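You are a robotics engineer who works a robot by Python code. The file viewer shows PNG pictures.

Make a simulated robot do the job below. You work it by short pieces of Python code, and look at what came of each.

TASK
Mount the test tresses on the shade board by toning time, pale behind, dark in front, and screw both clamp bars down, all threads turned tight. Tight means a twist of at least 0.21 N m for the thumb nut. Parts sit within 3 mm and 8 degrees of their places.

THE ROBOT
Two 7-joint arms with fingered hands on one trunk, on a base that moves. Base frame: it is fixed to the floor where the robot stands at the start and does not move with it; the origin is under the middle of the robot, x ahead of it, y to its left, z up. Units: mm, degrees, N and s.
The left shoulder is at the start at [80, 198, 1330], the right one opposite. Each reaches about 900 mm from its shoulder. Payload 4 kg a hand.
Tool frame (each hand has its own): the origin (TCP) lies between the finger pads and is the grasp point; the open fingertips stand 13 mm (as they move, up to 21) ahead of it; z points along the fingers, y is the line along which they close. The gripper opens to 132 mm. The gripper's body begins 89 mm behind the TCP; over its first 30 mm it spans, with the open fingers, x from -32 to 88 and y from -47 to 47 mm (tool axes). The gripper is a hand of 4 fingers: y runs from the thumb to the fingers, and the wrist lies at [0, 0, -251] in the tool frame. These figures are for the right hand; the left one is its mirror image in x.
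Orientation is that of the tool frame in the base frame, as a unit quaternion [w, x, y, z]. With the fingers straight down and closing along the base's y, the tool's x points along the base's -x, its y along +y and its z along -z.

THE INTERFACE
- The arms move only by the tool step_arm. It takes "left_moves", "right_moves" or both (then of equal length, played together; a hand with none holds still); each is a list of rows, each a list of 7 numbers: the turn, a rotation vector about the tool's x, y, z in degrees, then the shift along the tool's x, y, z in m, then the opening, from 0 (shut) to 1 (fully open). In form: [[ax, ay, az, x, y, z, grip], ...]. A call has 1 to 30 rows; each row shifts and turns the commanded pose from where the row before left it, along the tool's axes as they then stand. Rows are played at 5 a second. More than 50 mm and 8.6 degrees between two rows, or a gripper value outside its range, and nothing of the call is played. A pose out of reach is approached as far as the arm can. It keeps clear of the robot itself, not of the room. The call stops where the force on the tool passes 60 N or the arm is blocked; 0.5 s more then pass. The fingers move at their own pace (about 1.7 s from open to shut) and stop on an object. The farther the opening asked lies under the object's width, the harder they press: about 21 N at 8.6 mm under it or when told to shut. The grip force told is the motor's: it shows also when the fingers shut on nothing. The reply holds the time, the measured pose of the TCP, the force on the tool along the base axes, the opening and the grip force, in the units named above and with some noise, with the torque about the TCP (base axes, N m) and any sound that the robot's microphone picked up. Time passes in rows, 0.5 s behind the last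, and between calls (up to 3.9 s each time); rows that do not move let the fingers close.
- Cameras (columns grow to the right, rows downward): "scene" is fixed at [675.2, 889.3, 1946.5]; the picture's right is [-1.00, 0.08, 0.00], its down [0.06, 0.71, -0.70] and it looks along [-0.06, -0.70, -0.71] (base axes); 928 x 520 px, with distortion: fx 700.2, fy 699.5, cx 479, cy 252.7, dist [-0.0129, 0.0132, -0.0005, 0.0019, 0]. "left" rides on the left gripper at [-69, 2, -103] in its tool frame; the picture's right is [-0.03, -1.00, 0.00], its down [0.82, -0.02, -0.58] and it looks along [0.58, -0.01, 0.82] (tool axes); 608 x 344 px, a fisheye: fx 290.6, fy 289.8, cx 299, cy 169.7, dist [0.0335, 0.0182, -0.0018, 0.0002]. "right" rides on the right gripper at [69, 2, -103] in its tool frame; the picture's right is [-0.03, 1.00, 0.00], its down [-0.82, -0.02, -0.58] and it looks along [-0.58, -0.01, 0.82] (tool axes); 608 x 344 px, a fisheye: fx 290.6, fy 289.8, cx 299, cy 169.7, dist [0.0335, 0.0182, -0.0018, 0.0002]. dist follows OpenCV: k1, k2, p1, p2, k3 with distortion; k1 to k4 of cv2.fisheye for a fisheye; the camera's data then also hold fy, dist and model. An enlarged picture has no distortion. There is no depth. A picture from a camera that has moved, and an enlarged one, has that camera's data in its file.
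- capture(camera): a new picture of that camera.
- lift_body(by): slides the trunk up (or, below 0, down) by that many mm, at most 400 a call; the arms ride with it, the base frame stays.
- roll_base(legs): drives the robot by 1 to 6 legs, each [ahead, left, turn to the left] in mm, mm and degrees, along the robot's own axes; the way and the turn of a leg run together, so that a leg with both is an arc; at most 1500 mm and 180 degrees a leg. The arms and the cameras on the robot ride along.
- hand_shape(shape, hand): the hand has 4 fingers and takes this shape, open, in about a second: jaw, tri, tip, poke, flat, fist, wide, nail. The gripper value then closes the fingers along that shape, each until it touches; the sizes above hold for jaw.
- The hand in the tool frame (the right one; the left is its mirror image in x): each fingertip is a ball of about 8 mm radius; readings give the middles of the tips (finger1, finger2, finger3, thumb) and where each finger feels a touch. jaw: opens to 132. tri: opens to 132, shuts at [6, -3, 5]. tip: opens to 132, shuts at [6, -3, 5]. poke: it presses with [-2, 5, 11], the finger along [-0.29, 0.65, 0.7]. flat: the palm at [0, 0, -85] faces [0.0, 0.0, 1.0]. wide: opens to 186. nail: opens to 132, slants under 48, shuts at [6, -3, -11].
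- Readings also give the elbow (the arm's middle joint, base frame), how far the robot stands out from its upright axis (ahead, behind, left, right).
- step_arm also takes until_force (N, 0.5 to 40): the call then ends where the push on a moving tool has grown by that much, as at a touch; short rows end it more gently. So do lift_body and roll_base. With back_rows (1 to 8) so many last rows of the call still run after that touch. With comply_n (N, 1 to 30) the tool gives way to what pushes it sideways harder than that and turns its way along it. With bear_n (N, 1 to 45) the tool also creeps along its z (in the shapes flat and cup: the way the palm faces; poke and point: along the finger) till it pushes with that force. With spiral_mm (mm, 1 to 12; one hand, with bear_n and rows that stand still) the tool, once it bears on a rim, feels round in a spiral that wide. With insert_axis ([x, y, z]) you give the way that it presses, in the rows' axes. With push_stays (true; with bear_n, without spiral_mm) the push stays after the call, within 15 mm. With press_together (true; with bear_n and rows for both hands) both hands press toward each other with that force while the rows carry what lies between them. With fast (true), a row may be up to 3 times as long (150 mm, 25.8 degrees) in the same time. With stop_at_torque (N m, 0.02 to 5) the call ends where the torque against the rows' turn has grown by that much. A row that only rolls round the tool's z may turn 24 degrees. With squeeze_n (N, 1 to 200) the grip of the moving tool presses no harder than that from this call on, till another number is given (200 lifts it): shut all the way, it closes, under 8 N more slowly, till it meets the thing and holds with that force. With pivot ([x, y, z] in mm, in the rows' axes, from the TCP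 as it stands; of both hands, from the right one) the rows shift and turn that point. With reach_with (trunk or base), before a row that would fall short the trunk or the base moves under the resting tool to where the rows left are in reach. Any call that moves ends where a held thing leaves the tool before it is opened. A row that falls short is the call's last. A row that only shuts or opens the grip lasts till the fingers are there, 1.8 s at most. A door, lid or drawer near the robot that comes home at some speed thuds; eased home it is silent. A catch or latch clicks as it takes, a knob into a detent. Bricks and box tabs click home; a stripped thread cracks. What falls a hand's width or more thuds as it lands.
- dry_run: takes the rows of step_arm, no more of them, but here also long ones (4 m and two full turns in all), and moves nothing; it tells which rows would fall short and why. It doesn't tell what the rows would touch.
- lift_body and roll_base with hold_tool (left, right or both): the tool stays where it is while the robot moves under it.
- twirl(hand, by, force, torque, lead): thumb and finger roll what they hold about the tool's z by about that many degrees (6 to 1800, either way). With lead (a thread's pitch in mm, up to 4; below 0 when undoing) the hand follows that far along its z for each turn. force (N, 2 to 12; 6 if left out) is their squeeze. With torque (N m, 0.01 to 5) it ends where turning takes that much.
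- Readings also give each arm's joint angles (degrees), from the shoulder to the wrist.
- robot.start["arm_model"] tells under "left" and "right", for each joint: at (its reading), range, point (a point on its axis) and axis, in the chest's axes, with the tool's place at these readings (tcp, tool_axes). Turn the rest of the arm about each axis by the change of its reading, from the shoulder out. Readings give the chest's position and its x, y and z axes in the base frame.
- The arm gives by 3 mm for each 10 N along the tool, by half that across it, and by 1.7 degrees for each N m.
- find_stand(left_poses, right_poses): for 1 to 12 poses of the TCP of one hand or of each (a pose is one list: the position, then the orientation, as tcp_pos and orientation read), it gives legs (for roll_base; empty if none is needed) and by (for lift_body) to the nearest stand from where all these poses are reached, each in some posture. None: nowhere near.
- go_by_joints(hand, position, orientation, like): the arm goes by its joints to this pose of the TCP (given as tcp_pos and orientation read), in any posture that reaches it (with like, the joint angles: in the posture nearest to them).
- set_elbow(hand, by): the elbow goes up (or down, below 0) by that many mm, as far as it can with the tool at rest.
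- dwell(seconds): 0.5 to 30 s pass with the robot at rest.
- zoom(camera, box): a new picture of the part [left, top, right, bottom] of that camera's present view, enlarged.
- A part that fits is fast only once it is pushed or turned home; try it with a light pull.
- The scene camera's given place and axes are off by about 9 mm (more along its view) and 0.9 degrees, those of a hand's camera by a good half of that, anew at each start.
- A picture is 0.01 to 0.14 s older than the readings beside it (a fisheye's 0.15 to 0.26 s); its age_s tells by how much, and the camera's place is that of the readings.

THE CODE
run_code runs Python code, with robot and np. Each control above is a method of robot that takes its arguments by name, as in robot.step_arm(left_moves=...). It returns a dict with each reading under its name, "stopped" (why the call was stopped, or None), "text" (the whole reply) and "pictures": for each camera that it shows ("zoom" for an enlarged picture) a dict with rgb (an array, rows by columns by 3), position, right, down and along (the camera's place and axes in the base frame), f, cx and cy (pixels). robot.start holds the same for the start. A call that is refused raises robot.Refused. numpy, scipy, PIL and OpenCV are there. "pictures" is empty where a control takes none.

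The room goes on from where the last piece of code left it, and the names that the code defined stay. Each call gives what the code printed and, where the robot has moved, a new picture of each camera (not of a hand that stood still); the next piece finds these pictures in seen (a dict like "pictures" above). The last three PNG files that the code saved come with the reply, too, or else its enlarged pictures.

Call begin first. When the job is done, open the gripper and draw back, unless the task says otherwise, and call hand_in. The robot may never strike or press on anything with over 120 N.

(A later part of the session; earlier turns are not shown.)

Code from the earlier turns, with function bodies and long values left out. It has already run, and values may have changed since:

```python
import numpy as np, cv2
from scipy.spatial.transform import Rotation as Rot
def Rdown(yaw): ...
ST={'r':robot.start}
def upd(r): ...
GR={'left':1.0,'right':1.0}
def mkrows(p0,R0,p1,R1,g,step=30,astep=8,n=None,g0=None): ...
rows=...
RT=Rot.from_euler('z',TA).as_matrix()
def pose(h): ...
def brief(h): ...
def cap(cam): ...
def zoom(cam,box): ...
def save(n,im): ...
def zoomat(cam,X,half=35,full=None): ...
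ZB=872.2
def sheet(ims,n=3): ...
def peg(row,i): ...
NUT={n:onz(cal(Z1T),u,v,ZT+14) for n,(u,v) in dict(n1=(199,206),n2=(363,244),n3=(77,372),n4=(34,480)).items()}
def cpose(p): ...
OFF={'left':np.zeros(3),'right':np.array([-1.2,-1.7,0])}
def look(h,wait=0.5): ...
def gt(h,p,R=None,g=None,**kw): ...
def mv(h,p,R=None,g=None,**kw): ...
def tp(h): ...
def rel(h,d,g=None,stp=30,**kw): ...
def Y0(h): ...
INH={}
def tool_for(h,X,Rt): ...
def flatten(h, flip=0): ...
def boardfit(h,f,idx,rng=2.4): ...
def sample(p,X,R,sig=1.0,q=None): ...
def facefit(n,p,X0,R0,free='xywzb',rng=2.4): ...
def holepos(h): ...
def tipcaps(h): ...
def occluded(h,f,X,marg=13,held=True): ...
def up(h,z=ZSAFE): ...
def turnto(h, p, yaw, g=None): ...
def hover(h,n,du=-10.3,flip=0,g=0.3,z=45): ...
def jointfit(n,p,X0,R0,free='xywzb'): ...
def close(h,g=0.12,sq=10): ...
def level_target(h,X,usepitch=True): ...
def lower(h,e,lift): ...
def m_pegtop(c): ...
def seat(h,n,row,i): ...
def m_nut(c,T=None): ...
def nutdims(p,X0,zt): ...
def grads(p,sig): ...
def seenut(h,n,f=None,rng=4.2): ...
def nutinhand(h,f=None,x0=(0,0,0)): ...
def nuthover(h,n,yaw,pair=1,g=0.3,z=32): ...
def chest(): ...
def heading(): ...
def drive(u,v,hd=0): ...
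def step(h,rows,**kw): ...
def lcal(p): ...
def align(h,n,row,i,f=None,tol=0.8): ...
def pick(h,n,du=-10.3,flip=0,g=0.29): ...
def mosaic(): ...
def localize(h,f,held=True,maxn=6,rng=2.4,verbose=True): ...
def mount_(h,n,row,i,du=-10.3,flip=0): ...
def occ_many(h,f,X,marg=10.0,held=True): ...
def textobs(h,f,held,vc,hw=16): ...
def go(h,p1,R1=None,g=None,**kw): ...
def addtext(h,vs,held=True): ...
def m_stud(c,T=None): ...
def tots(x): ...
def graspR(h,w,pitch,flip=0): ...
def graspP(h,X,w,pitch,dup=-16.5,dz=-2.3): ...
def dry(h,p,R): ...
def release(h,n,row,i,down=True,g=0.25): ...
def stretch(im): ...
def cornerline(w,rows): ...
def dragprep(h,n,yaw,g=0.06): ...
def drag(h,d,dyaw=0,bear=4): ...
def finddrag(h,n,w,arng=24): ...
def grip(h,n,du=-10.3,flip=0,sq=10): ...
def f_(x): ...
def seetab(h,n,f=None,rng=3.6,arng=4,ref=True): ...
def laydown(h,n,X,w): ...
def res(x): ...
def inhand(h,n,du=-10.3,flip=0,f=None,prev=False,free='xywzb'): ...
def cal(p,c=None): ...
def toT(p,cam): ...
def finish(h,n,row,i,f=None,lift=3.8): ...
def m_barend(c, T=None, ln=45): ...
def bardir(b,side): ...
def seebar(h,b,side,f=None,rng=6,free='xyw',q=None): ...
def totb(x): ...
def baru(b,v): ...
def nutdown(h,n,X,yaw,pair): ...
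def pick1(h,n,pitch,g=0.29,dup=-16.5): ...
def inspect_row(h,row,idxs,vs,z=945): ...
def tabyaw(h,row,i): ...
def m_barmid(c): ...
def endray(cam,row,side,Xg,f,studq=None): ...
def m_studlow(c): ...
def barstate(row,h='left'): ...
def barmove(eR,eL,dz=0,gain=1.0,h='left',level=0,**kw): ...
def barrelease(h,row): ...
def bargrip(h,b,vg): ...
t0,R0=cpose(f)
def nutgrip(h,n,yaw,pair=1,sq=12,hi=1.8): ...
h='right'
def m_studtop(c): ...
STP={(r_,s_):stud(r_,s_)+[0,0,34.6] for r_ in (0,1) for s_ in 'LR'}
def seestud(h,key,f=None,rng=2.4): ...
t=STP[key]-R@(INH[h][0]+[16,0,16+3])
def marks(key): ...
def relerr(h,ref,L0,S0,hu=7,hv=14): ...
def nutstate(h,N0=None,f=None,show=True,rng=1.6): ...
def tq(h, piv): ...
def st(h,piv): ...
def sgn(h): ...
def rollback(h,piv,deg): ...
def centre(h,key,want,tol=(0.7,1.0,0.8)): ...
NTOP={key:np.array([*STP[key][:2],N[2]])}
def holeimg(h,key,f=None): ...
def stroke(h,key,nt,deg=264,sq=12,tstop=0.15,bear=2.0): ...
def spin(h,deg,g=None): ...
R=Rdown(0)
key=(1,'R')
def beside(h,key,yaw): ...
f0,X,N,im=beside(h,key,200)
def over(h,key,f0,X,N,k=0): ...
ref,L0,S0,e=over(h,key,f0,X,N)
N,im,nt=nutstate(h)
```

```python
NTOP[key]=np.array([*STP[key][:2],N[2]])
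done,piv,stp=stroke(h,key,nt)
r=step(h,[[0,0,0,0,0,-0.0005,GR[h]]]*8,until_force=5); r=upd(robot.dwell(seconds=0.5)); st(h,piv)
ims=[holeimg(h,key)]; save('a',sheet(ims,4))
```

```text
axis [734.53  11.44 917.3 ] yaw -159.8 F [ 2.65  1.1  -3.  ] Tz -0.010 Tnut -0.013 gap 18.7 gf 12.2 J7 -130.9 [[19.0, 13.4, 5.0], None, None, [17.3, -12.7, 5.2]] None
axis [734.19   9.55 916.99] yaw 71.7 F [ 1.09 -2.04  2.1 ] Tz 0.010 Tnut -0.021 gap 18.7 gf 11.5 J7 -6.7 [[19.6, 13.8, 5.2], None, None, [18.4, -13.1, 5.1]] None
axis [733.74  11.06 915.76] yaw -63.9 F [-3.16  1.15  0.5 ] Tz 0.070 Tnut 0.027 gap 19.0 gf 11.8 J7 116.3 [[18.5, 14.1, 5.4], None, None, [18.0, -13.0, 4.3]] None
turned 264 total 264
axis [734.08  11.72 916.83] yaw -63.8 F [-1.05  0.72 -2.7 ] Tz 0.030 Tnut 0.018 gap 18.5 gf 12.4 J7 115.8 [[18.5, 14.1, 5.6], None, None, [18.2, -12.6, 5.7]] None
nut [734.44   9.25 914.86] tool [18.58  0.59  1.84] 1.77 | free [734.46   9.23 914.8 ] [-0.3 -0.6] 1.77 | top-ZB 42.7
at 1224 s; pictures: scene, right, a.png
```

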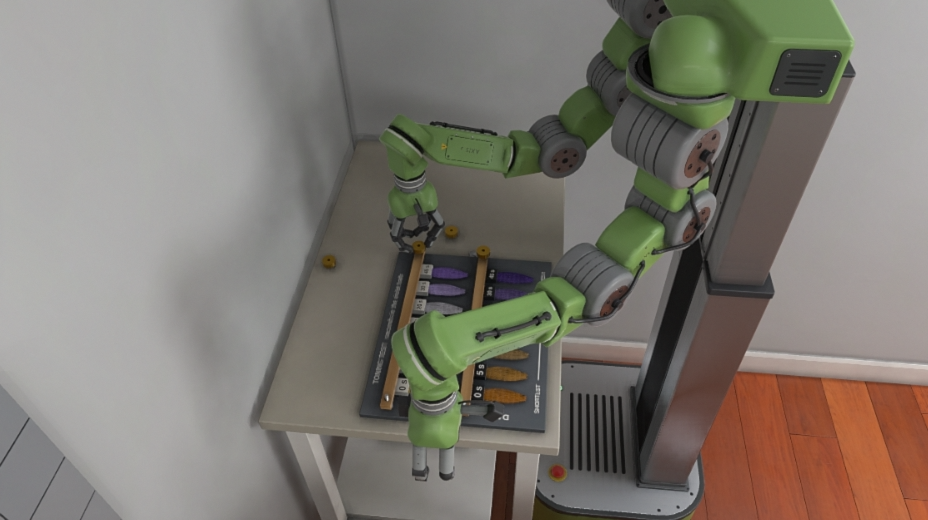

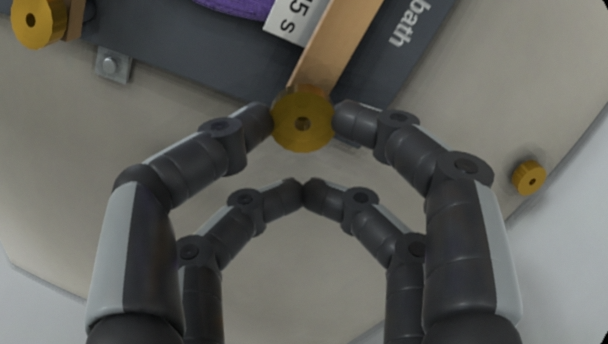

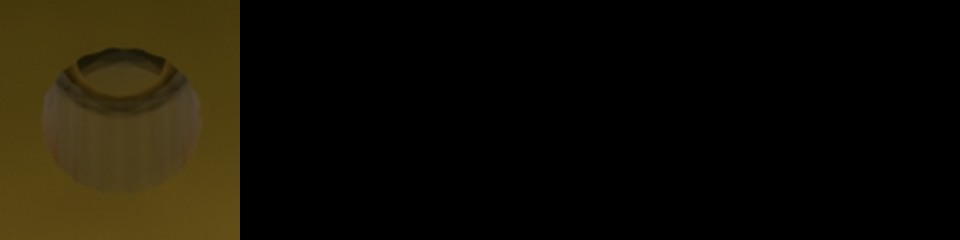

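```python
step(h,[[0,0,0,0,0,0.001,GR[h]]])
for k in range(2):
    rollback(h,piv,done); im,nt=centre(h,key,(18.3,0.8,1.6))
    done,piv,stp=stroke(h,key,nt)
    ims.append(holeimg(h,key))
    if stp: break
step(h,[[0,0,0,0,0,0,0.3]]*3); rel(h,[0,0,14],stp=7); rel(h,[0,0,40])
save('a',sheet(ims,4)); brief(h)
```

```text
nut [736.16   8.98 915.98] tool [19.23  0.04  0.82] 2.08 | free [736.18   9.   916.02] [-0.35  0.04] 2.06 | top-ZB 43.8
nut [735.47   8.52 915.47] tool [18.95  0.74  1.63] 2.08 | free [735.45   8.53 915.42] [-0.45  0.12] 2.08 | top-ZB 43.3
axis [736.04  10.35 916.06] yaw -160.1 F [ 0.21 -0.06  0.1 ] Tz 0.040 Tnut 0.042 gap 19.1 gf 12.0 J7 -131.6 [[17.7, 13.8, 5.3], None, None, [19.1, -13.2, 4.8]] None
axis [734.8    9.35 915.63] yaw 71.6 F [-3.02 -2.38  0.5 ] Tz 0.020 Tnut 0.058 gap 18.1 gf 12.2 J7 -7.4 [[18.1, 15.2, 5.1], None, None, [18.7, -12.0, 5.0]] None
axis [735.29  11.38 914.1 ] yaw -64.2 F [-3.11  0.85  1.6 ] Tz 0.070 Tnut 0.023 gap 18.1 gf 11.6 J7 116.2 [[18.1, 13.4, 4.5], None, None, [18.0, -13.0, 5.2]] None
turned 264 total 528
nut [733.98   9.02 914.33] tool [19.39  0.27  0.87] 1.93 | free [733.98   9.01 914.23] [-0.62 -0.23] 1.92 | top-ZB 42.1
nut [736.56   8.   915.68] tool [18.96  1.13 -0.28] 2.09 | free [736.53   8.03 915.6 ] [-0.9  -0.15] 2.10 | top-ZB 43.5
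nut [736.32   6.83 915.51] tool [17.92  0.46  1.29] 2.06 | free [736.28   6.85 915.42] [-0.76 -0.05] 2.07 | top-ZB 43.3
axis [736.67  10.42 914.93] yaw -160.2 F [ 1.02 -0.02  0.  ] Tz 0.000 Tnut 0.006 gap 19.9 gf 11.9 J7 -132.3 [[17.8, 13.8, 5.2], None, None, [17.5, -14.3, 4.3]] None
axis [734.52  10.41 913.58] yaw 71.5 F [-3.3  -4.16  1.3 ] Tz -0.010 Tnut 0.020 gap 18.7 gf 11.9 J7 -8.2 [[17.5, 13.5, 5.0], None, None, [16.5, -13.4, 4.8]] None
axis [734.15  13.35 913.15] yaw -64.2 F [-2.48  4.12  0.9 ] Tz 0.030 Tnut 0.020 gap 18.3 gf 12.1 J7 116.3 [[16.9, 13.9, 4.4], None, None, [17.6, -14.3, 5.1]] None
turned 264 total 792
nut [733.22   8.32 913.35] tool [16.89 -0.14  0.36] 1.85 | free [733.23   8.24 913.14] [-0.54 -0.26] 1.84 | top-ZB 41.2
right p [742.09  -5.53 967.9 ] yaw -64.1 z [-0.001, 0.003, -1.0] F [ 0.3 -0.4  0. ] T [-0.01  0.02  0.05] gap 38.7 gf 0.0 stop None
at 1269 s; pictures: scene, right, a.png
```

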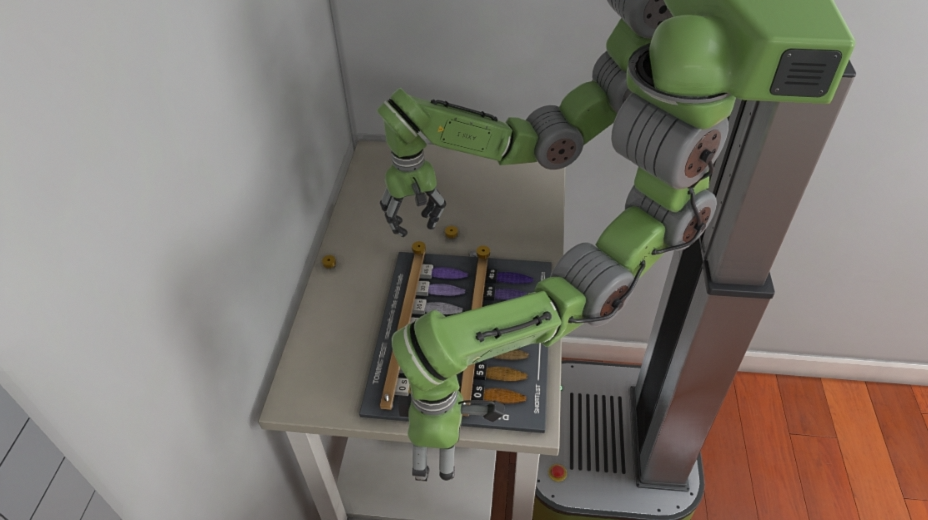

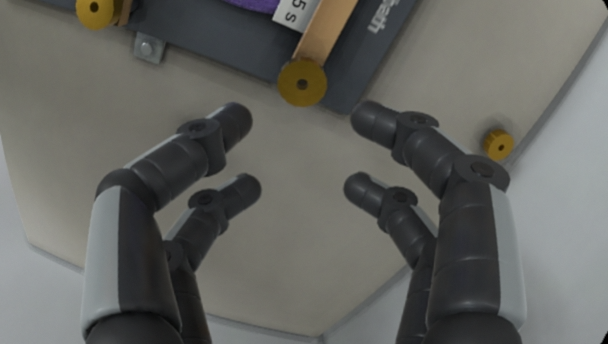

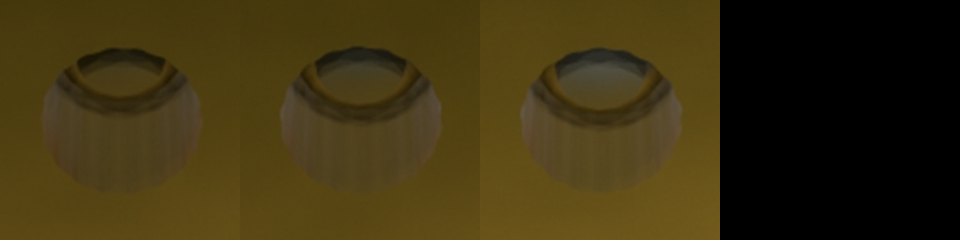

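```python
spin(h,-64); gt(h,[640,-300,1000],Rdown(0)); brief(h)
h='left'
look(h); gt(h,[690,200,1000],Rdown(180),0.3); gt(h,[696,-82,975],Rdown(180),0.3)
im=nuthover(h,'n1',180,pair=1); save('a',im); brief(h); brief('right')
```

```text
right p [ 640.71 -295.7   997.6 ] yaw -0.0 z [0.002, 0.0, -1.0] F [-0.2 -0.4 -0.9] T [-0.01  0.02  0.01] gap 38.7 gf 0.1 stop None
n1 [678.48 -81.65 877.2 ] 1.97 [678.17 -81.67 878.06] 2.00
left p [695.1  -81.87 906.  ] yaw -179.9 z [0.004, -0.002, -1.0] F [ 0.2 -0.3 -0.5] T [ 0.03 -0.03  0.  ] gap 40.1 gf 0.0 stop None
right p [ 640.64 -297.03  997.9 ] yaw -0.0 z [0.0, -0.002, -1.0] F [-0.4  0.9 -0.2] T [-0.02 -0.   -0.01] gap 38.7 gf 0.0 stop None
at 1281 s; pictures: scene, right, left, a.png
```

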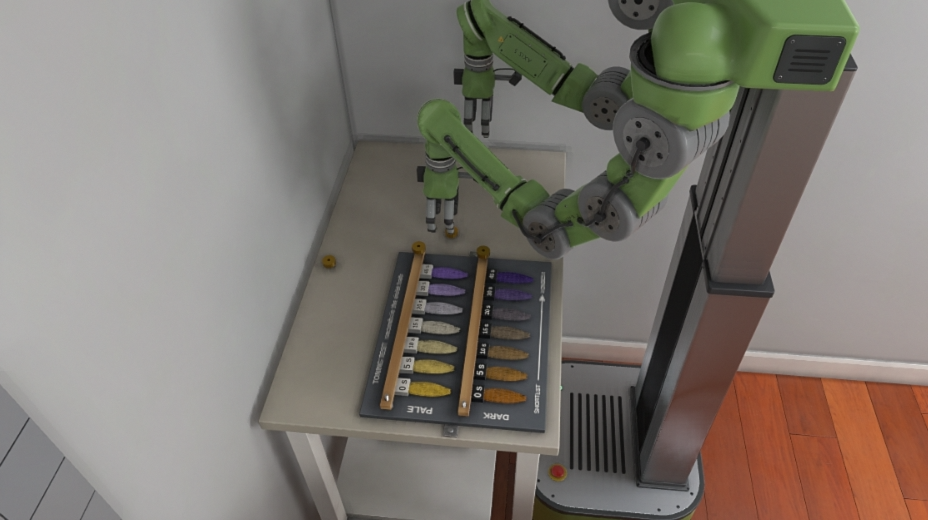

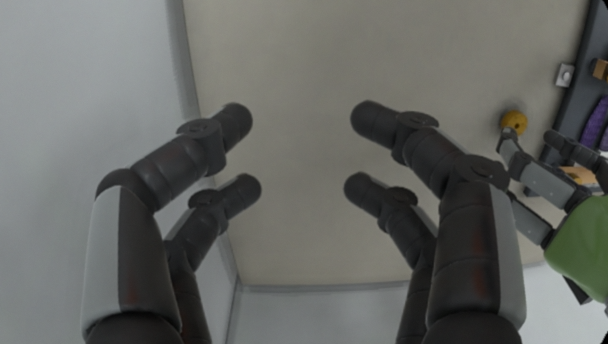

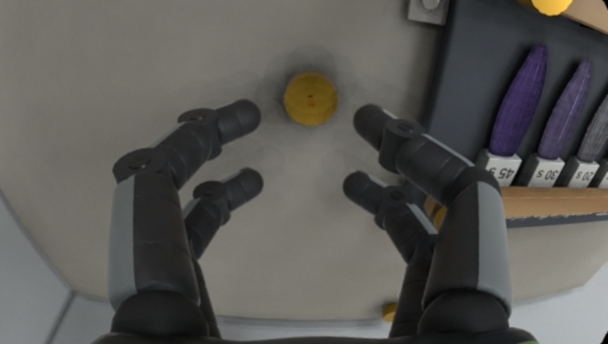

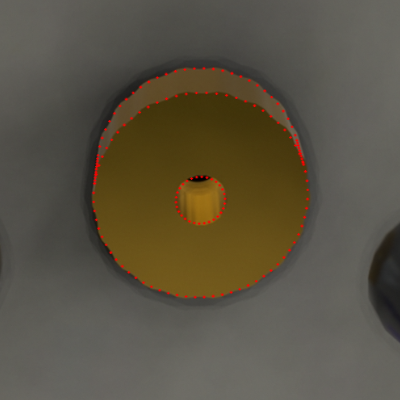

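```python
print(ST['r']['left_elbow'])
im=nutgrip(h,'n1',180,pair=1); save('a',im); brief(h)
key=(0,'L')
up(h,975); gt(h,[630,350,975],Rdown(180)); print(ST['r']['left_joint angles'], ST['r']["left joints allow a turn about the tool's z of"] if "left joints allow a turn about the tool's z of" in ST['r'] else None, ST['r']['left_elbow'])
```

```text
[473.6, 26.7, 1094.5]
centre err [0.19 0.69 1.87] 2.02
centre err [ 0.33 -0.13 -0.68] 2.01
20.7 11.9 [[-17.2, 14.4, 4.5], None, None, [-17.1, -12.8, 5.6]]
nut in hand [-15.99   0.18   2.01] 1.34 | free [-15.96   0.16   2.04] [-1.56 -0.09  0.  ] 1.35
left p [695.92 -78.56 919.3 ] yaw 180.0 z [0.002, 0.0, -1.0] F [-0.2  0.2 -0.3] T [0.   0.   0.02] gap 20.6 gf 12.0 stop None
[25.3, -32.7, 65.5, 83.0, 113.3, 155.9, -2.2] [20.0, -180.0] [400.6, 160.8, 1126.4]
at 1293 s; pictures: scene, left, a.png
```

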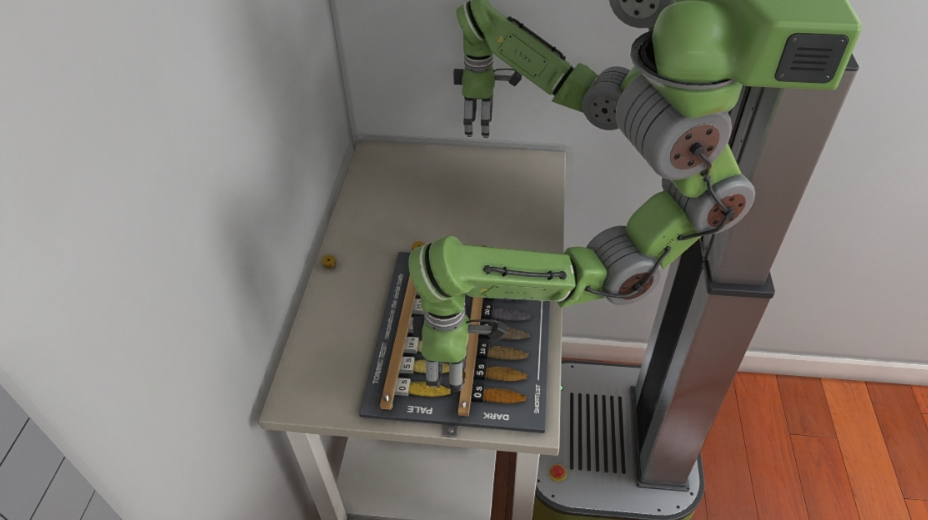

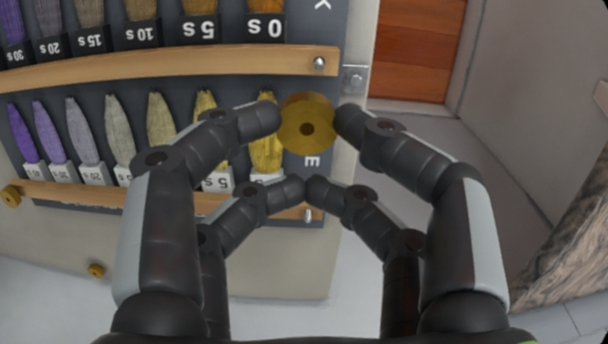

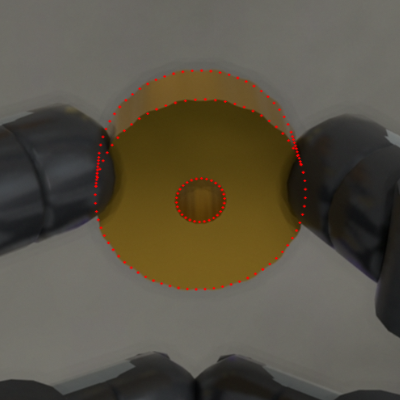

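```python
r=robot.dry_run(left_moves=[[0,0,-20,0,0,0,0.05]]*7); print(r['text'][:600])
r=robot.dry_run(left_moves=[[0,0,20,0,0,0,0.05]]*7); print(r['text'][:600])
r=upd(robot.set_elbow(hand='left',by=60)); print(r['left_elbow'],r['left_joint angles'],r.get("left joints allow a turn about the tool's z of"))
```

```text
every row is in reach
left fingertips at the last pose, as now bent (base frame): [[708.0, 231.0, 970.0], [676.0, 251.0, 974.0], [666.0, 242.0, 974.0], [681.0, 208.0, 970.0]]
every row is in reach
left fingertips at the last pose, as now bent (base frame): [[690.0, 258.0, 970.0], [664.0, 229.0, 974.0], [671.0, 218.0, 974.0], [708.0, 226.0, 970.0]]
[400.6, 160.8, 1126.4] [25.2, -32.6, 65.5, 83.0, 113.2, 155.9, -2.2] None
at 1294 s; pictures: scene
```

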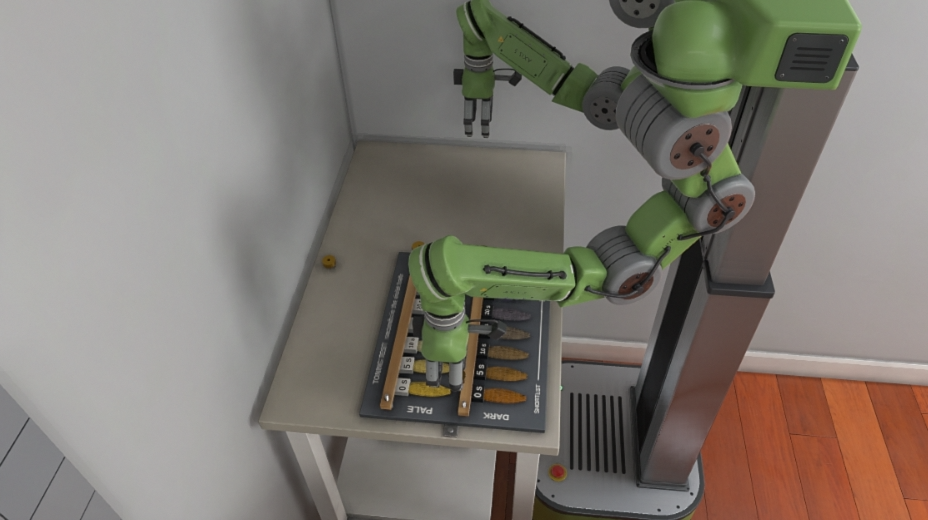

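```python
spin(h,-135); brief(h); print(ST['r']['left_joint angles'], ST['r'].get("left joints allow a turn about the tool's z of"))
nutinhand(h,x0=INH[h][0])
f0,X,N,im=beside(h,key,315); save('a',im)
print(ST['r']['left_joint angles'], ST['r'].get("left joints allow a turn about the tool's z of"))
r=robot.dry_run(left_moves=[[0,0,9,0,0,0,0.05]]*30,pivot=[-17,0,0]); print(r['text'][:400])
```

```text
left p [629.77 352.17 974.5 ] yaw -45.3 z [-0.003, 0.005, -1.0] F [ 0.1 -0.4 -0.4] T [ 0.02 -0.01  0.  ] gap 20.2 gf 11.6 stop None
[25.0, -28.0, 58.3, 88.1, 104.5, 165.0, 124.3] [60.0, -40.0]
nut in hand [-14.44   0.38   3.35] 1.44 | free [-14.83   0.37   2.37] [-0.47 -2.44  0.01] 1.52
stud [605.72 359.49 906.8 ] 2.22 in tool [-31.49  -1.11  21.52] | nut in tool [-14.3    0.69   3.35] 1.30 free [-14.58   0.64   2.71] [ 0.46 -2.76 -0.01] | stud-nut [ 10.91 -13.36 -18.2 ]
left p [583.01 385.38 926.7 ] yaw -45.1 z [0.004, 0.005, -1.0] F [ 0.6 -0.5 -0.4] T [-0.   -0.03  0.  ] gap 19.4 gf 11.8 stop None
[34.5, -27.5, 43.1, 98.2, 118.1, 149.9, 128.4] None
every row is in reach
left fingertips at the last pose, as now bent (base frame): [[642.0, 276.0, 922.0], [620.0, 245.0, 926.0], [627.0, 234.0, 926.0], [663.0, 245.0, 922.0]]
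at 1302 s; pictures: scene, left, a.png
```

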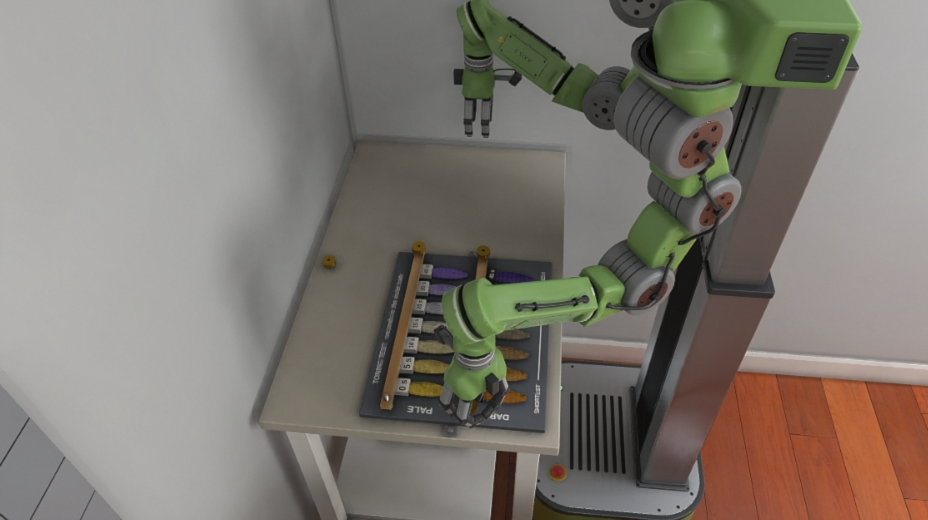

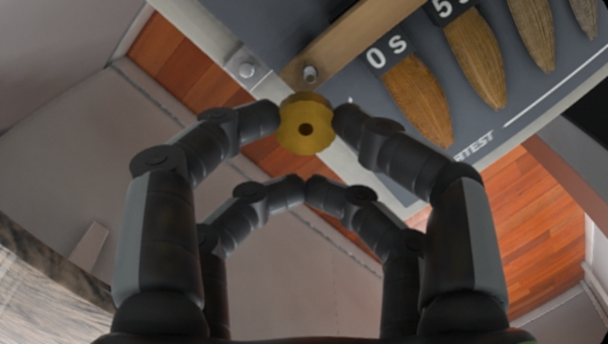

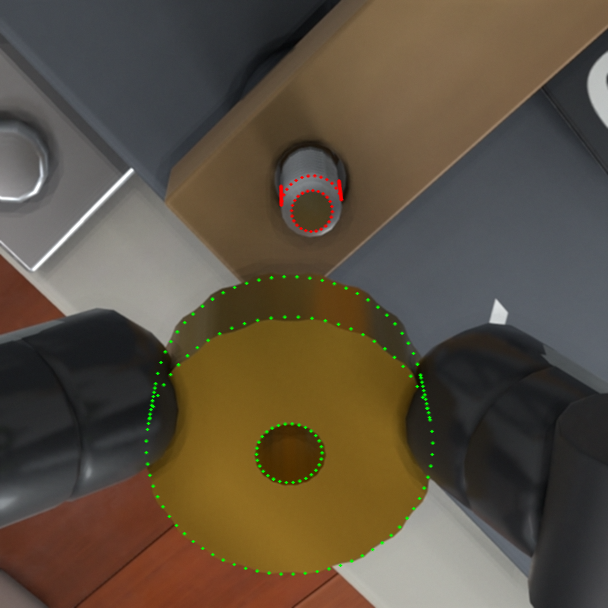

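```python
print(ST['r']['left_touch'],ST['r']['left_fingertips'])
ref,L0,S0,e=over(h,key,f0,X-[0.6,0.1,0],N)
print(ST['r']['left_touch'],ST['r']['left_finger_gap'])
assert np.hypot(e[0],e[1])<0.9
r=step(h,[[0,0,0,0,0,0.0007,GR[h]]]*16,until_force=2.5); brief(h)
N,im,nt=nutstate(h); save('a',im); brief(h)
```

```text
[[-16.7, 13.0, 4.9], None, None, [-17.5, -12.2, 5.2]] [[-18.3, 18.9, 4.8], [17.6, 5.8, 1.1], [19.3, -6.8, 0.9], [-17.8, -17.9, 5.1]]
label shift [-1.28 -1.76  0.  ] 0.96 nut in tool [-14.42   0.3    3.35] 1.28 stud-nut [  0.47  -0.4  -18.6 ]
[[-16.9, 12.6, 5.5], None, None, [-17.0, -13.3, 5.0]] 19.1
left p [592.41 369.61 919.3 ] yaw -45.1 z [0.004, 0.005, -1.0] F [ 4.2 -1.4 -2.2] T [ 0.01 -0.01 -0.01] gap 18.5 gf 12.0 stop stopped in row 14 (left hand): the force on the tool changed by as much as was asked; the commanded pose now lies on the row's line, as far along as the tool got
nut [605.84 356.81 916.62] tool [-15.47   1.06   2.54] 1.53 | free [605.84 356.81 916.63] [-0.03 -0.02] 1.53 | top-ZB 44.4
left p [592.29 369.69 919.3 ] yaw -45.1 z [0.004, 0.005, -1.0] F [ 4.8 -1.9 -3.3] T [ 0.08  0.01 -0.01] gap 18.5 gf 12.0 stop None
at 1307 s; pictures: scene, left, a.png
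```

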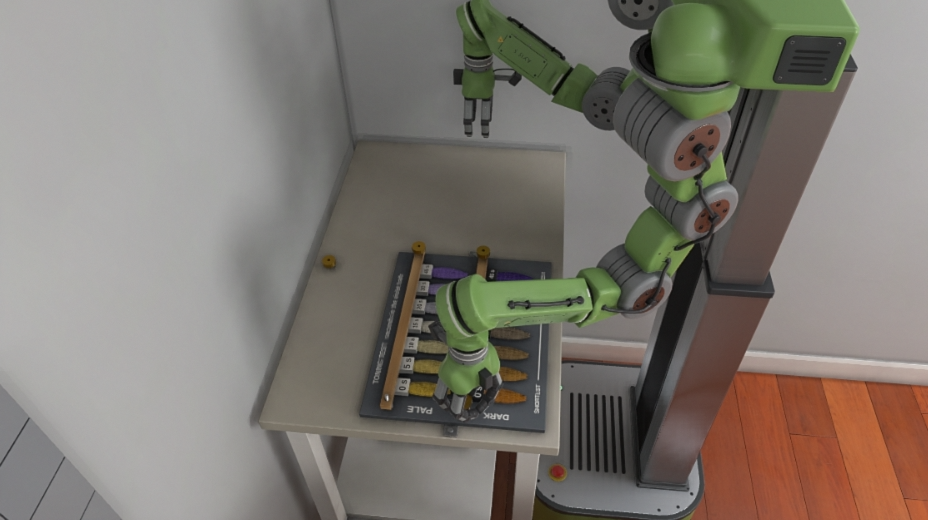

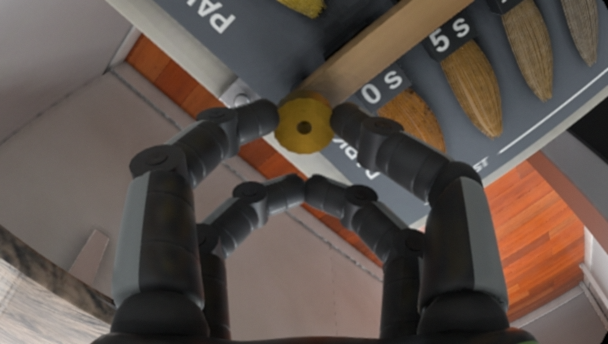

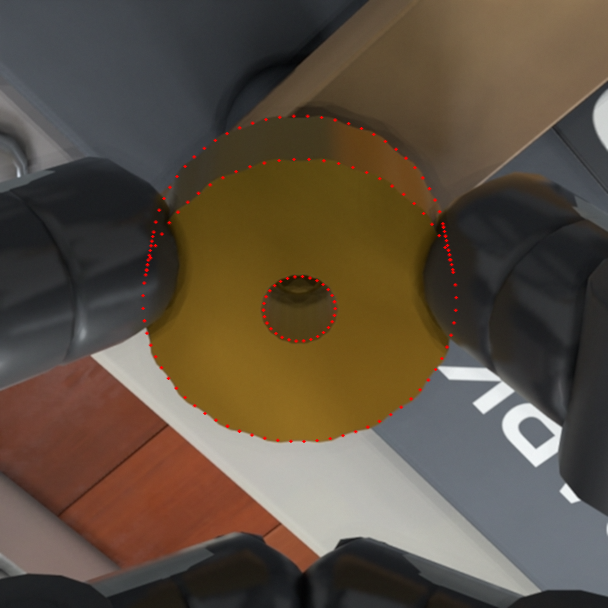

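```python
NTOP[key]=np.array([*STP[key][:2],N[2]])
step(h,[[0,0,0,0,0,0,0.3]]*3)
im,nt=centre(h,key,(-18.1,0.5,1.6)); ims=[holeimg(h,key)]
done,piv,stp=stroke(h,key,nt)
r=step(h,[[0,0,0,0,0,-0.0005,GR[h]]]*8,until_force=5); r=upd(robot.dwell(seconds=0.5)); st(h,piv)
ims.append(holeimg(h,key)); save('a',sheet(ims,4))
```

```text
nut [605.79 356.76 916.61] tool [-15.56   1.29   2.45] 1.99 | free [605.78 356.77 916.56] [0.39 0.23] 2.00 | top-ZB 44.4
nut [605.96 356.79 917.96] tool [-18.22   0.04   1.78] 1.99 | free [605.95 356.8  917.91] [0.47 0.18] 1.99 | top-ZB 45.8
nut [606.   356.79 917.86] tool [-18.25   0.08   1.78] 1.99 | free [605.98 356.79 917.79] [0.45 0.11] 1.99 | top-ZB 45.7
axis [603.67 359.13 918.57] yaw -45.4 F [ 0.18 -2.1   1.1 ] Tz -0.020 Tnut 0.005 gap 15.3 gf 12.3 J7 130.9 [[-17.2, 15.3, 5.0], None, None, [-17.0, -13.5, 5.4]] None
axis [603.45 361.05 916.7 ] yaw -173.2 F [-3.47  2.82  3.8 ] Tz -0.010 Tnut 0.049 gap 15.3 gf 11.7 J7 16.8 [[-16.8, 14.8, 5.2], None, None, [-18.1, -13.4, 5.4]] None
axis [604.75 364.3  917.29] yaw 95.3 F [0.18 2.88 1.6 ] Tz 0.030 Tnut 0.038 gap 15.4 gf 11.9 J7 -66.5 [[-17.0, 15.2, 5.9], None, None, [-17.4, -13.3, 6.5]] stopped in row 13 (right hand): the arm was blocked; the commanded pose is now the measured one
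turned 219 total 219
axis [606.32 362.96 919.43] yaw 95.3 F [-0.05  3.04 -2.5 ] Tz 0.030 Tnut 0.034 gap 14.2 gf 11.7 J7 -67.0 [[-17.3, 14.4, 5.6], None, None, [-16.6, -11.7, 5.8]] None
nut [604.19 360.8  916.65] tool [-17.31   1.17   2.48] 1.59 | free [604.19 360.81 916.63] [-0.36 -0.02] 1.59 | top-ZB 44.5
at 1322 s; pictures: scene, left, a.png
```

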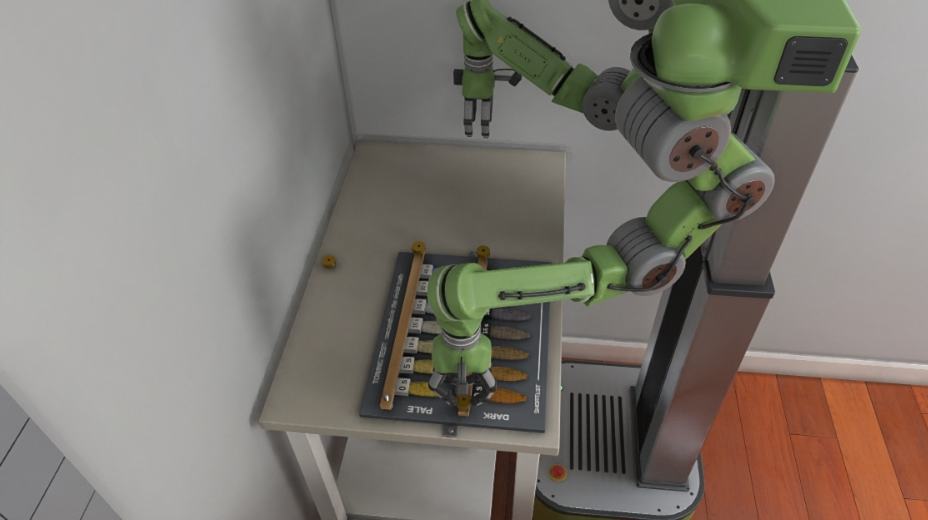

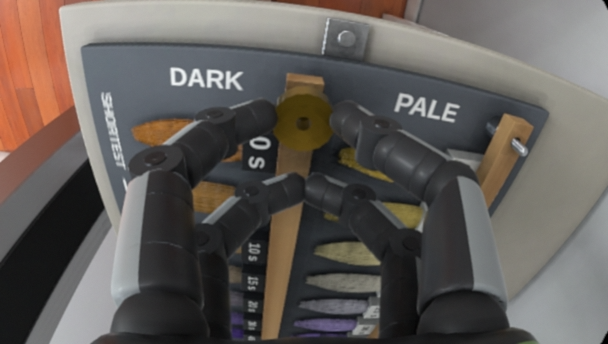

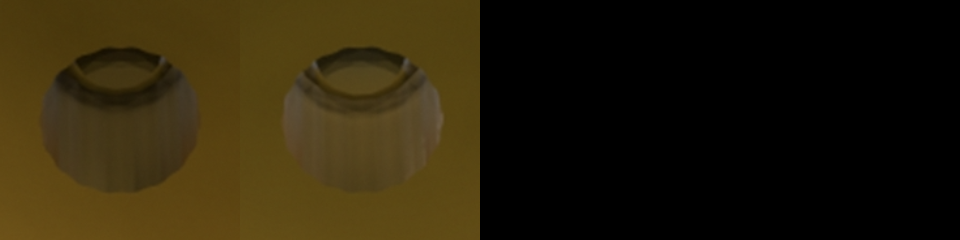

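```python
r=ST['r']; brief('right'); print(RT.T@np.array(r['right_elbow']), r['right_joint angles'], RT.T@np.array(r['left_elbow']), r['left_joint angles'], chest(), r['stands out'])
print(robot.start['arm_model']['right'])
fr=cap('right'); save('a',fr['rgb'])
sc=cap('scene'); z=zoom('scene',[400,0,760,200]); save('b',z['rgb'])
```

```text
right p [ 640.58 -296.13  998.2 ] yaw -0.0 z [0.0, -0.002, -1.0] F [0.4 0.1 0.4] T [-0.    0.02  0.01] gap 38.7 gf 0.1 stop None
[ 366.77 -191.34 1152.4 ] [21.1, -38.7, 79.8, 74.4, 113.9, 154.9, 2.9] [ 327.17  210.52 1132.7 ] [25.3, -44.3, 71.6, 76.4, 132.8, 129.8, -67.0] [ 258.48   18.67 1385.8 ] [431.0, 275.0, 421.0, 379.0]
{'at': [31.09, -26.02, 86.24, 57.86, 105.84, 163.87, -15.25], 'range': [[-107.0, 107.0], [-66.0, 124.0], [-26.0, 95.0], [2.0, 147.0], [-164.0, 164.0], [-164.0, 164.0], [-172.0, 172.0]], 'point': [[78.0, -196.5, 100.4], [78.2, -196.6, 0.4], [15.3, -158.6, -150.6], [155.5, -243.2, -202.5], [243.8, -296.4, -188.2], [400.4, -390.8, -90.2], [400.6, -390.9, -160.2]], 'axis': [[0.0014, -0.0007, -1.0], [-0.5163, -0.8564, -0.0001], [-0.5163, -0.8564, -0.0001], [-0.5163, -0.8564, -0.0001], [0.7549, -0.4552, 0.4721], [0.8364, -0.2283, -0.4982], [0.0021, -0.0007, -1.0]], 'slides': [False, False, False, False, False, False, False], 'tcp': [400.9, -391.0, -341.6], 'tool_axes': [[-1.0, 0.0002, -0.0021], [0.0002, 1.0, -0.0007], [0.0021, -0.0007, -1.0]]}
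at 1322 s; pictures: a.png, b.png
```

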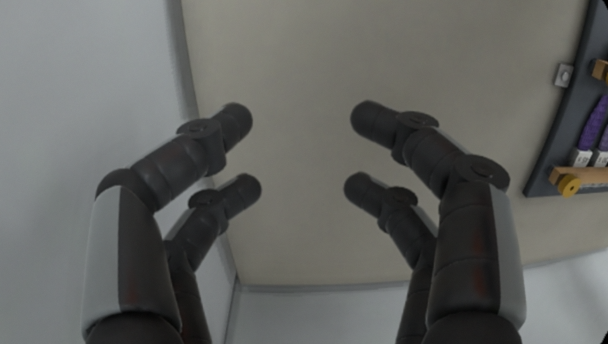

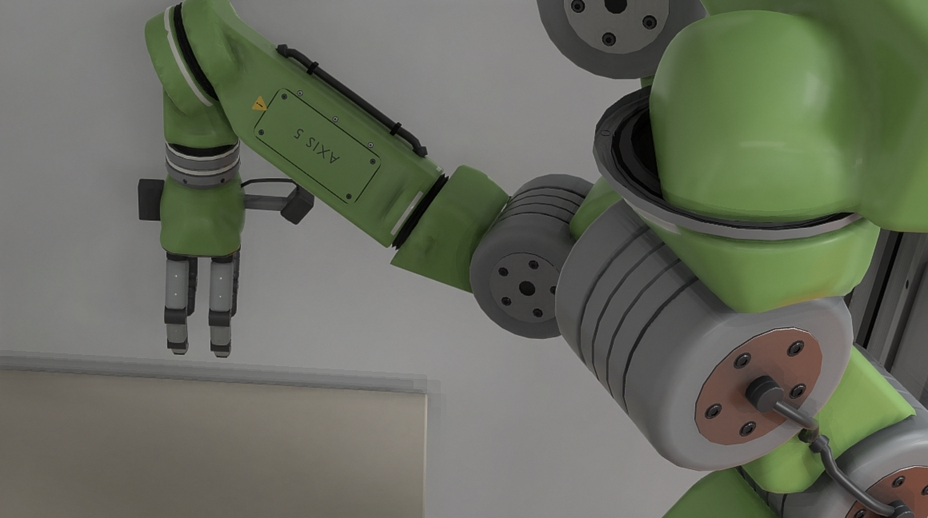

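```python
step(h,[[0,0,0,0,0,0.001,GR[h]]]); step(h,[[0,0,0,0,0,0,0.3]]*3); rel(h,[0,0,14],stp=7); rel(h,[0,0,40])
gt('right',[700,-260,985],Rdown(0))
spin(h,-85); gt(h,[760,150,970],Rdown(180)); brief(h)
R=Rdown(180); t=NUT['n4']+R[:,0]*(-18)+[0,0,1.8]; print(t)
p0,R0=pose(h); p1=t-OFF[h]
rows=mkrows(p0,R0,p1+[0,0,75],R,0.3)+mkrows(p1+[0,0,75],R,p1,R,0.3)
r=robot.dry_run(left_moves=rows); print(r['text'])
```

```text
left p [607.25 344.17 920.9 ] yaw 95.5 z [0.004, 0.009, -1.0] F [0.2 0.8 0.3] T [ 0.01  0.   -0.01] gap 40.0 gf 0.1 stop stopped in row 2 (right hand): the arm was blocked; the commanded pose is now the measured one
   > the left upper arm leant on something, up to 37 N
   > hardest press of base, trunk or arm so far: 37 N
   > stops so far: 2
   > stopped in row 2 (right hand): the arm was blocked; the commanded pose is now the measured one
left p [607.36 344.09 921.1 ] yaw 95.5 z [0.004, 0.009, -1.0] F [-0.5  0.   0.4] T [0.01 0.   0.01] gap 40.0 gf 0.0 stop stopped in row 2 (left hand): the arm was blocked (upper arm on the robot's body); the commanded pose is now the measured one
   > the left upper arm leant on something, up to 38 N
   > hardest press of base, trunk or arm so far: 38 N
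   > stops so far: 3
   > stopped in row 2 (left hand): the arm was blocked (upper arm on the robot's body); the commanded pose is now the measured one
right p [ 639.66 -296.09  998.7 ] yaw -0.2 z [-0.002, -0.002, -1.0] F [-0.6 -0.3 -1. ] T [-0.    0.02  0.  ] gap 38.7 gf 0.1 stop stopped in row 2 (right hand): the arm was blocked; the commanded pose is now the measured one
   > the left upper arm leant on something, up to 41 N
   > hardest press of base, trunk or arm so far: 40 N
   > stops so far: 4
   > stopped in row 2 (right hand): the arm was blocked; the commanded pose is now the measured one
Traceback (most recent call last):
  File "code143", line 2, in <module>
    gt('right',[700,-260,985],Rdown(0))
    ~~^^^^^^^^^^^^^^^^^^^^^^^^^^^^^^^^^
  File "code22", line 9, in gt
    def gt(h,p,R=None,g=None,**kw): return go(h,np.array(p,float)-OFF[h],R,g,**kw)
                                           ~~^^^^^^^^^^^^^^^^^^^^^^^^^^^^^^^^^^^^^
  File "code60", line 7, in go
    if not r['ok'] or r['short']: raise RuntimeError('move failed')
                                  ^^^^^^^^^^^^^^^^^^^^^^^^^^^^^^^^^
RuntimeError: move failed
at 1328 s; hardest press of base, trunk or arm so far: 40 N; pictures: scene, left
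```

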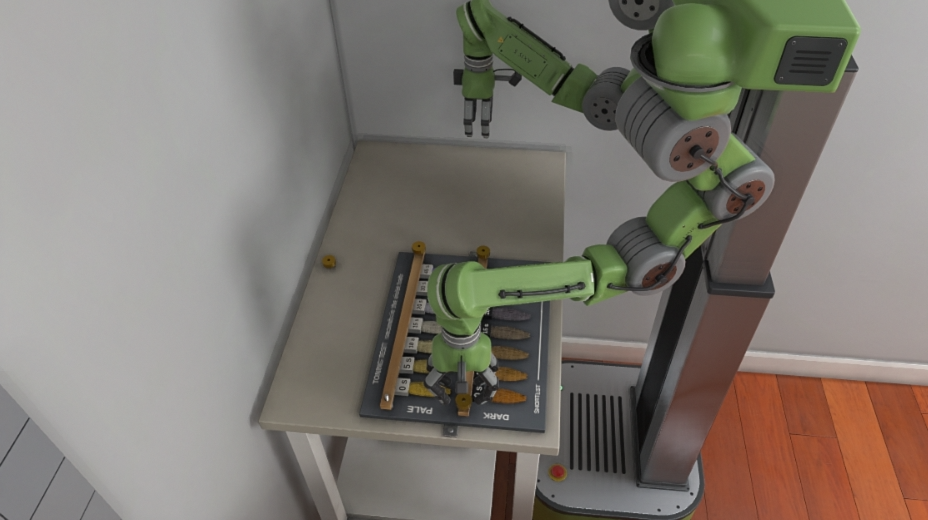

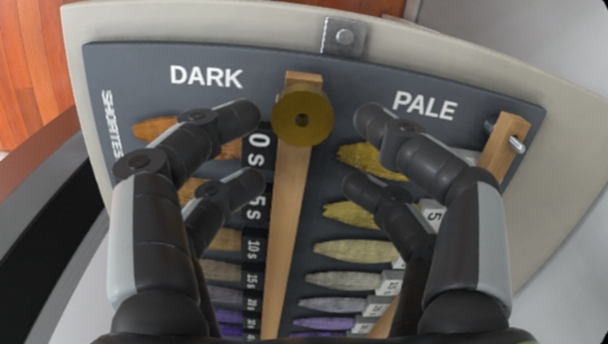

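```python
r=rel(h,[1.5,-16,0],stp=4); print('\n'.join(l for l in r['text'].split('\n') if any(w in l for w in ('leant','hardest','stop','joint angles','elbow','chest pos'))))
```

```text
left p [607.28 343.98 920.9 ] yaw 95.5 z [0.004, 0.009, -1.0] F [ 0.7  0.7 -0.4] T [ 0.01 -0.01 -0.03] gap 40.0 gf 0.0 stop stopped in row 2 (left hand): the arm was blocked (upper arm on the robot's body); the commanded pose is now the measured one
   > the left upper arm leant on something, up to 40 N
   > hardest press of base, trunk or arm so far: 40 N
   > stops so far: 5
   > stopped in row 2 (left hand): the arm was blocked (upper arm on the robot's body); the commanded pose is now the measured one
left_joint angles: [25.2, -44.3, 71.8, 76.5, 132.5, 130.2, -67.1]
left_elbow: [363.2, 148.9, 1131.3]
right_joint angles: [21.0, -38.8, 79.9, 74.3, 113.8, 155.1, 2.9]
right_elbow: [326.2, -254.4, 1152.4]
the left upper arm leant on something, up to 40 N
chest position: [258.1, -29.0, 1384.6]
hardest press of base, trunk or arm so far: 40 N
stops so far: 5
stopped in row 2 (left hand): the arm was blocked (upper arm on the robot's body); the commanded pose is now the measured one
at 1328 s; hardest press of base, trunk or arm so far: 40 N; pictures: scene
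```

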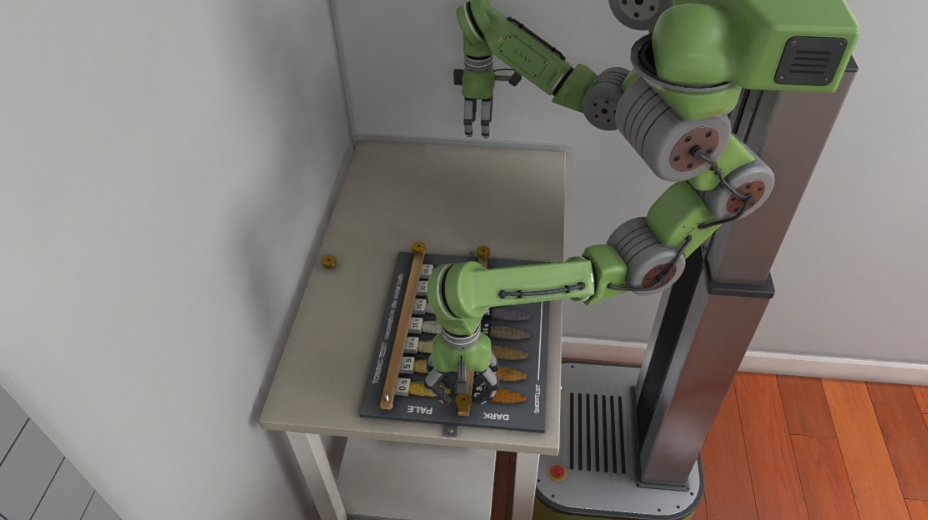

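```python
AM=robot.start['arm_model']
def fk(h,q):
    m=AM[h]; Rr=np.eye(3); tt=np.zeros(3); pts=[];axs=[]
    for i in range(7):
        P=Rr@np.array(m['point'][i])+tt; A=Rr@np.array(m['axis'][i]); A/=np.linalg.norm(A); pts.append(P); axs.append(A)
        D=Rot.from_rotvec(A*np.radians(q[i]-m['at'][i])).as_matrix()
        Rr=D@Rr; tt=D@(tt-P)+P
    return Rr@np.array(m['tcp'])+tt, Rr@np.array(m['tool_axes']).T, np.array(pts), np.array(axs)
def jac(h,q):
    t,R,P,A=fk(h,q); return np.vstack([np.cross(A,t-P).T,A.T*200])
q=np.array(ST['r']['left_joint angles']); t,R,P,A=fk('left',q); print(t,P,A[:4])
n=np.linalg.svd(jac('left',q))[2][-1]; print('null',n)
for s in (-10,-5,5,10):
    t2,R2,P2,_=fk('left',q+n*s); print(s,q+n*s,'J3pt',P2[2],'elbow',P2[3],t2-t)
for qq in ([34.5,-27.5,43.1,98.2,118.1,149.9,128.4],[25.3,-32.7,65.5,83.0,113.3,155.9,-2.2],[25.0, -28.0, 58.3, 88.1, 104.5, 165.0, 124.3]):
    t2,R2,P2,_=fk('left',qq); print('J3pt',P2[2],'elbow',P2[3],t2)
print(AM['left']['range'])
```

```text
[ 348.81  326.88 -464.56] [[  78.    198.6   100.2 ]
 [  78.2   198.56    0.1 ]
 [ -27.75  148.51 -120.26]
 [  71.52  195.02 -252.39]
 [ 165.16  239.07 -263.64]
 [ 347.22  324.81 -213.28]
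 [ 347.73  325.41 -283.27]] [[-0.    0.    1.  ]
 [ 0.43 -0.9   0.  ]
 [ 0.43 -0.9   0.  ]
 [ 0.43 -0.9   0.  ]]
null [ 0.   -0.35  0.61 -0.48  0.25 -0.39  0.25]
-10 [ 25.2  -40.77  65.73  81.31 129.98 134.05 -69.63] J3pt [ -20.85  151.75 -127.24] elbow [  73.03  195.71 -264.1 ] [ 0.22 -0.2   0.33]
-5 [ 25.2  -42.54  68.77  78.91 131.24 132.13 -68.37] J3pt [ -24.35  150.11 -123.8 ] elbow [  72.25  195.35 -258.34] [ 0.05 -0.05  0.08]
5 [ 25.2  -46.06  74.83  74.09 133.76 128.27 -65.83] J3pt [ -31.06  146.96 -116.59] elbow [  70.84  194.71 -246.27] [ 0.05 -0.05  0.08]
10 [ 25.2  -47.83  77.87  71.69 135.02 126.35 -64.57] J3pt [ -34.25  145.46 -112.82] elbow [  70.22  194.42 -239.97] [ 0.21 -0.2   0.33]
J3pt [  14.52  154.52 -148.97] elbow [  80.57  199.64 -300.89] [ 323.68  367.36 -461.83]
J3pt [  -3.61  159.66 -141.36] elbow [ 106.19  211.37 -262.81] [ 369.6   334.78 -413.5 ]
J3pt [   6.97  165.11 -148.31] elbow [ 112.14  213.96 -274.93] [ 371.16  335.75 -412.55]
[[-107.0, 107.0], [-66.0, 124.0], [-26.0, 95.0], [2.0, 147.0], [-164.0, 164.0], [-164.0, 164.0], [-172.0, 172.0]]
at 1328 s; hardest press of base, trunk or arm so far: 40 N; pictures: none, as the robot has not moved
```

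```python
def rep(r): print('\n'.join(l for l in r['text'].split('\n') if any(w in l for w in ('leant','hardest','stop','joint angles','elbow','chest pos','Refus'))))
r=upd(robot.set_elbow(hand='left',by=-25)); rep(r); brief(h)
```

```text
left_joint angles: [25.2, -41.4, 67.9, 82.1, 127.0, 138.2, -72.7]
left_elbow: [365.5, 147.4, 1110.1]
right_joint angles: [21.0, -41.4, 86.3, 70.9, 113.0, 155.9, 2.2]
right_elbow: [326.9, -254.4, 1150.1]
the left upper arm leant on something, up to 30 N
chest position: [258.0, -28.7, 1369.0]
hardest press of base, trunk or arm so far: 40 N
stops so far: 5
left p [608.43 344.39 921.1 ] yaw 95.3 z [0.006, 0.008, -1.0] F [ 0.  -0.7 -0.9] T [0.03 0.02 0.  ] gap 40.0 gf 0.1 stop None
at 1329 s; hardest press of base, trunk or arm so far: 40 N; pictures: scene
```

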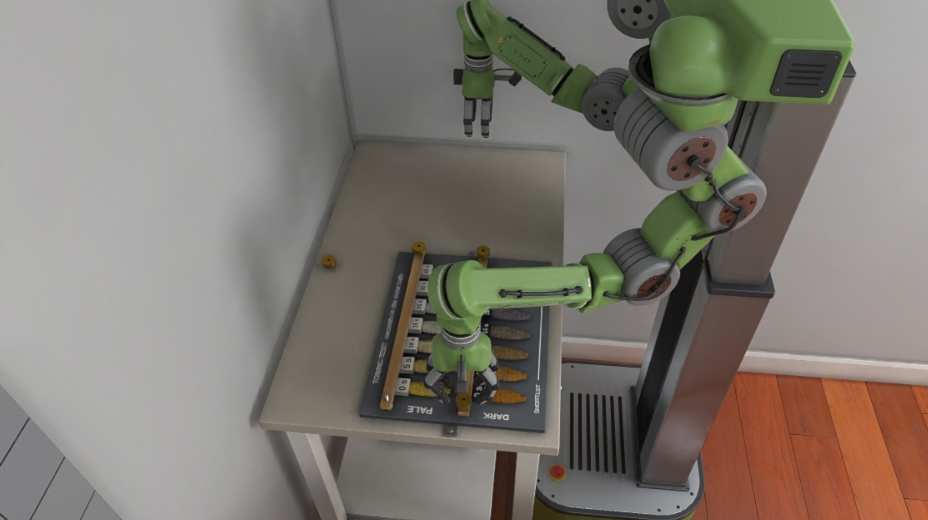

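```python
r=rel(h,[1.5,-16,16],stp=8); rep(r)
if not r['stopped']:
    r=rel(h,[90,-40,30],stp=25); rep(r); brief(h)
```

```text
left_joint angles: [22.3, -42.9, 70.1, 84.0, 122.9, 143.5, -73.7]
left_elbow: [366.6, 153.0, 1112.3]
right_joint angles: [21.0, -41.6, 87.0, 70.6, 112.7, 156.3, 1.8]
right_elbow: [327.5, -254.2, 1147.8]
chest position: [257.6, -29.8, 1367.4]
hardest press of base, trunk or arm so far: 40 N
stops so far: 5
left_joint angles: [11.0, -26.0, 72.5, 67.5, 117.1, 150.5, -68.1]
left_elbow: [442.7, 151.0, 1127.1]
right_joint angles: [21.1, -41.7, 87.0, 70.7, 112.7, 156.3, 1.8]
right_elbow: [327.5, -254.2, 1147.8]
chest position: [259.6, -30.4, 1366.8]
hardest press of base, trunk or arm so far: 40 N
stops so far: 5
left p [699.27 287.05 966.3 ] yaw 95.5 z [0.0, 0.01, -1.0] F [ 0.1 -0.5  0.2] T [ 0.02 -0.01  0.01] gap 40.0 gf 0.0 stop None
at 1332 s; hardest press of base, trunk or arm so far: 40 N; pictures: scene, left
```

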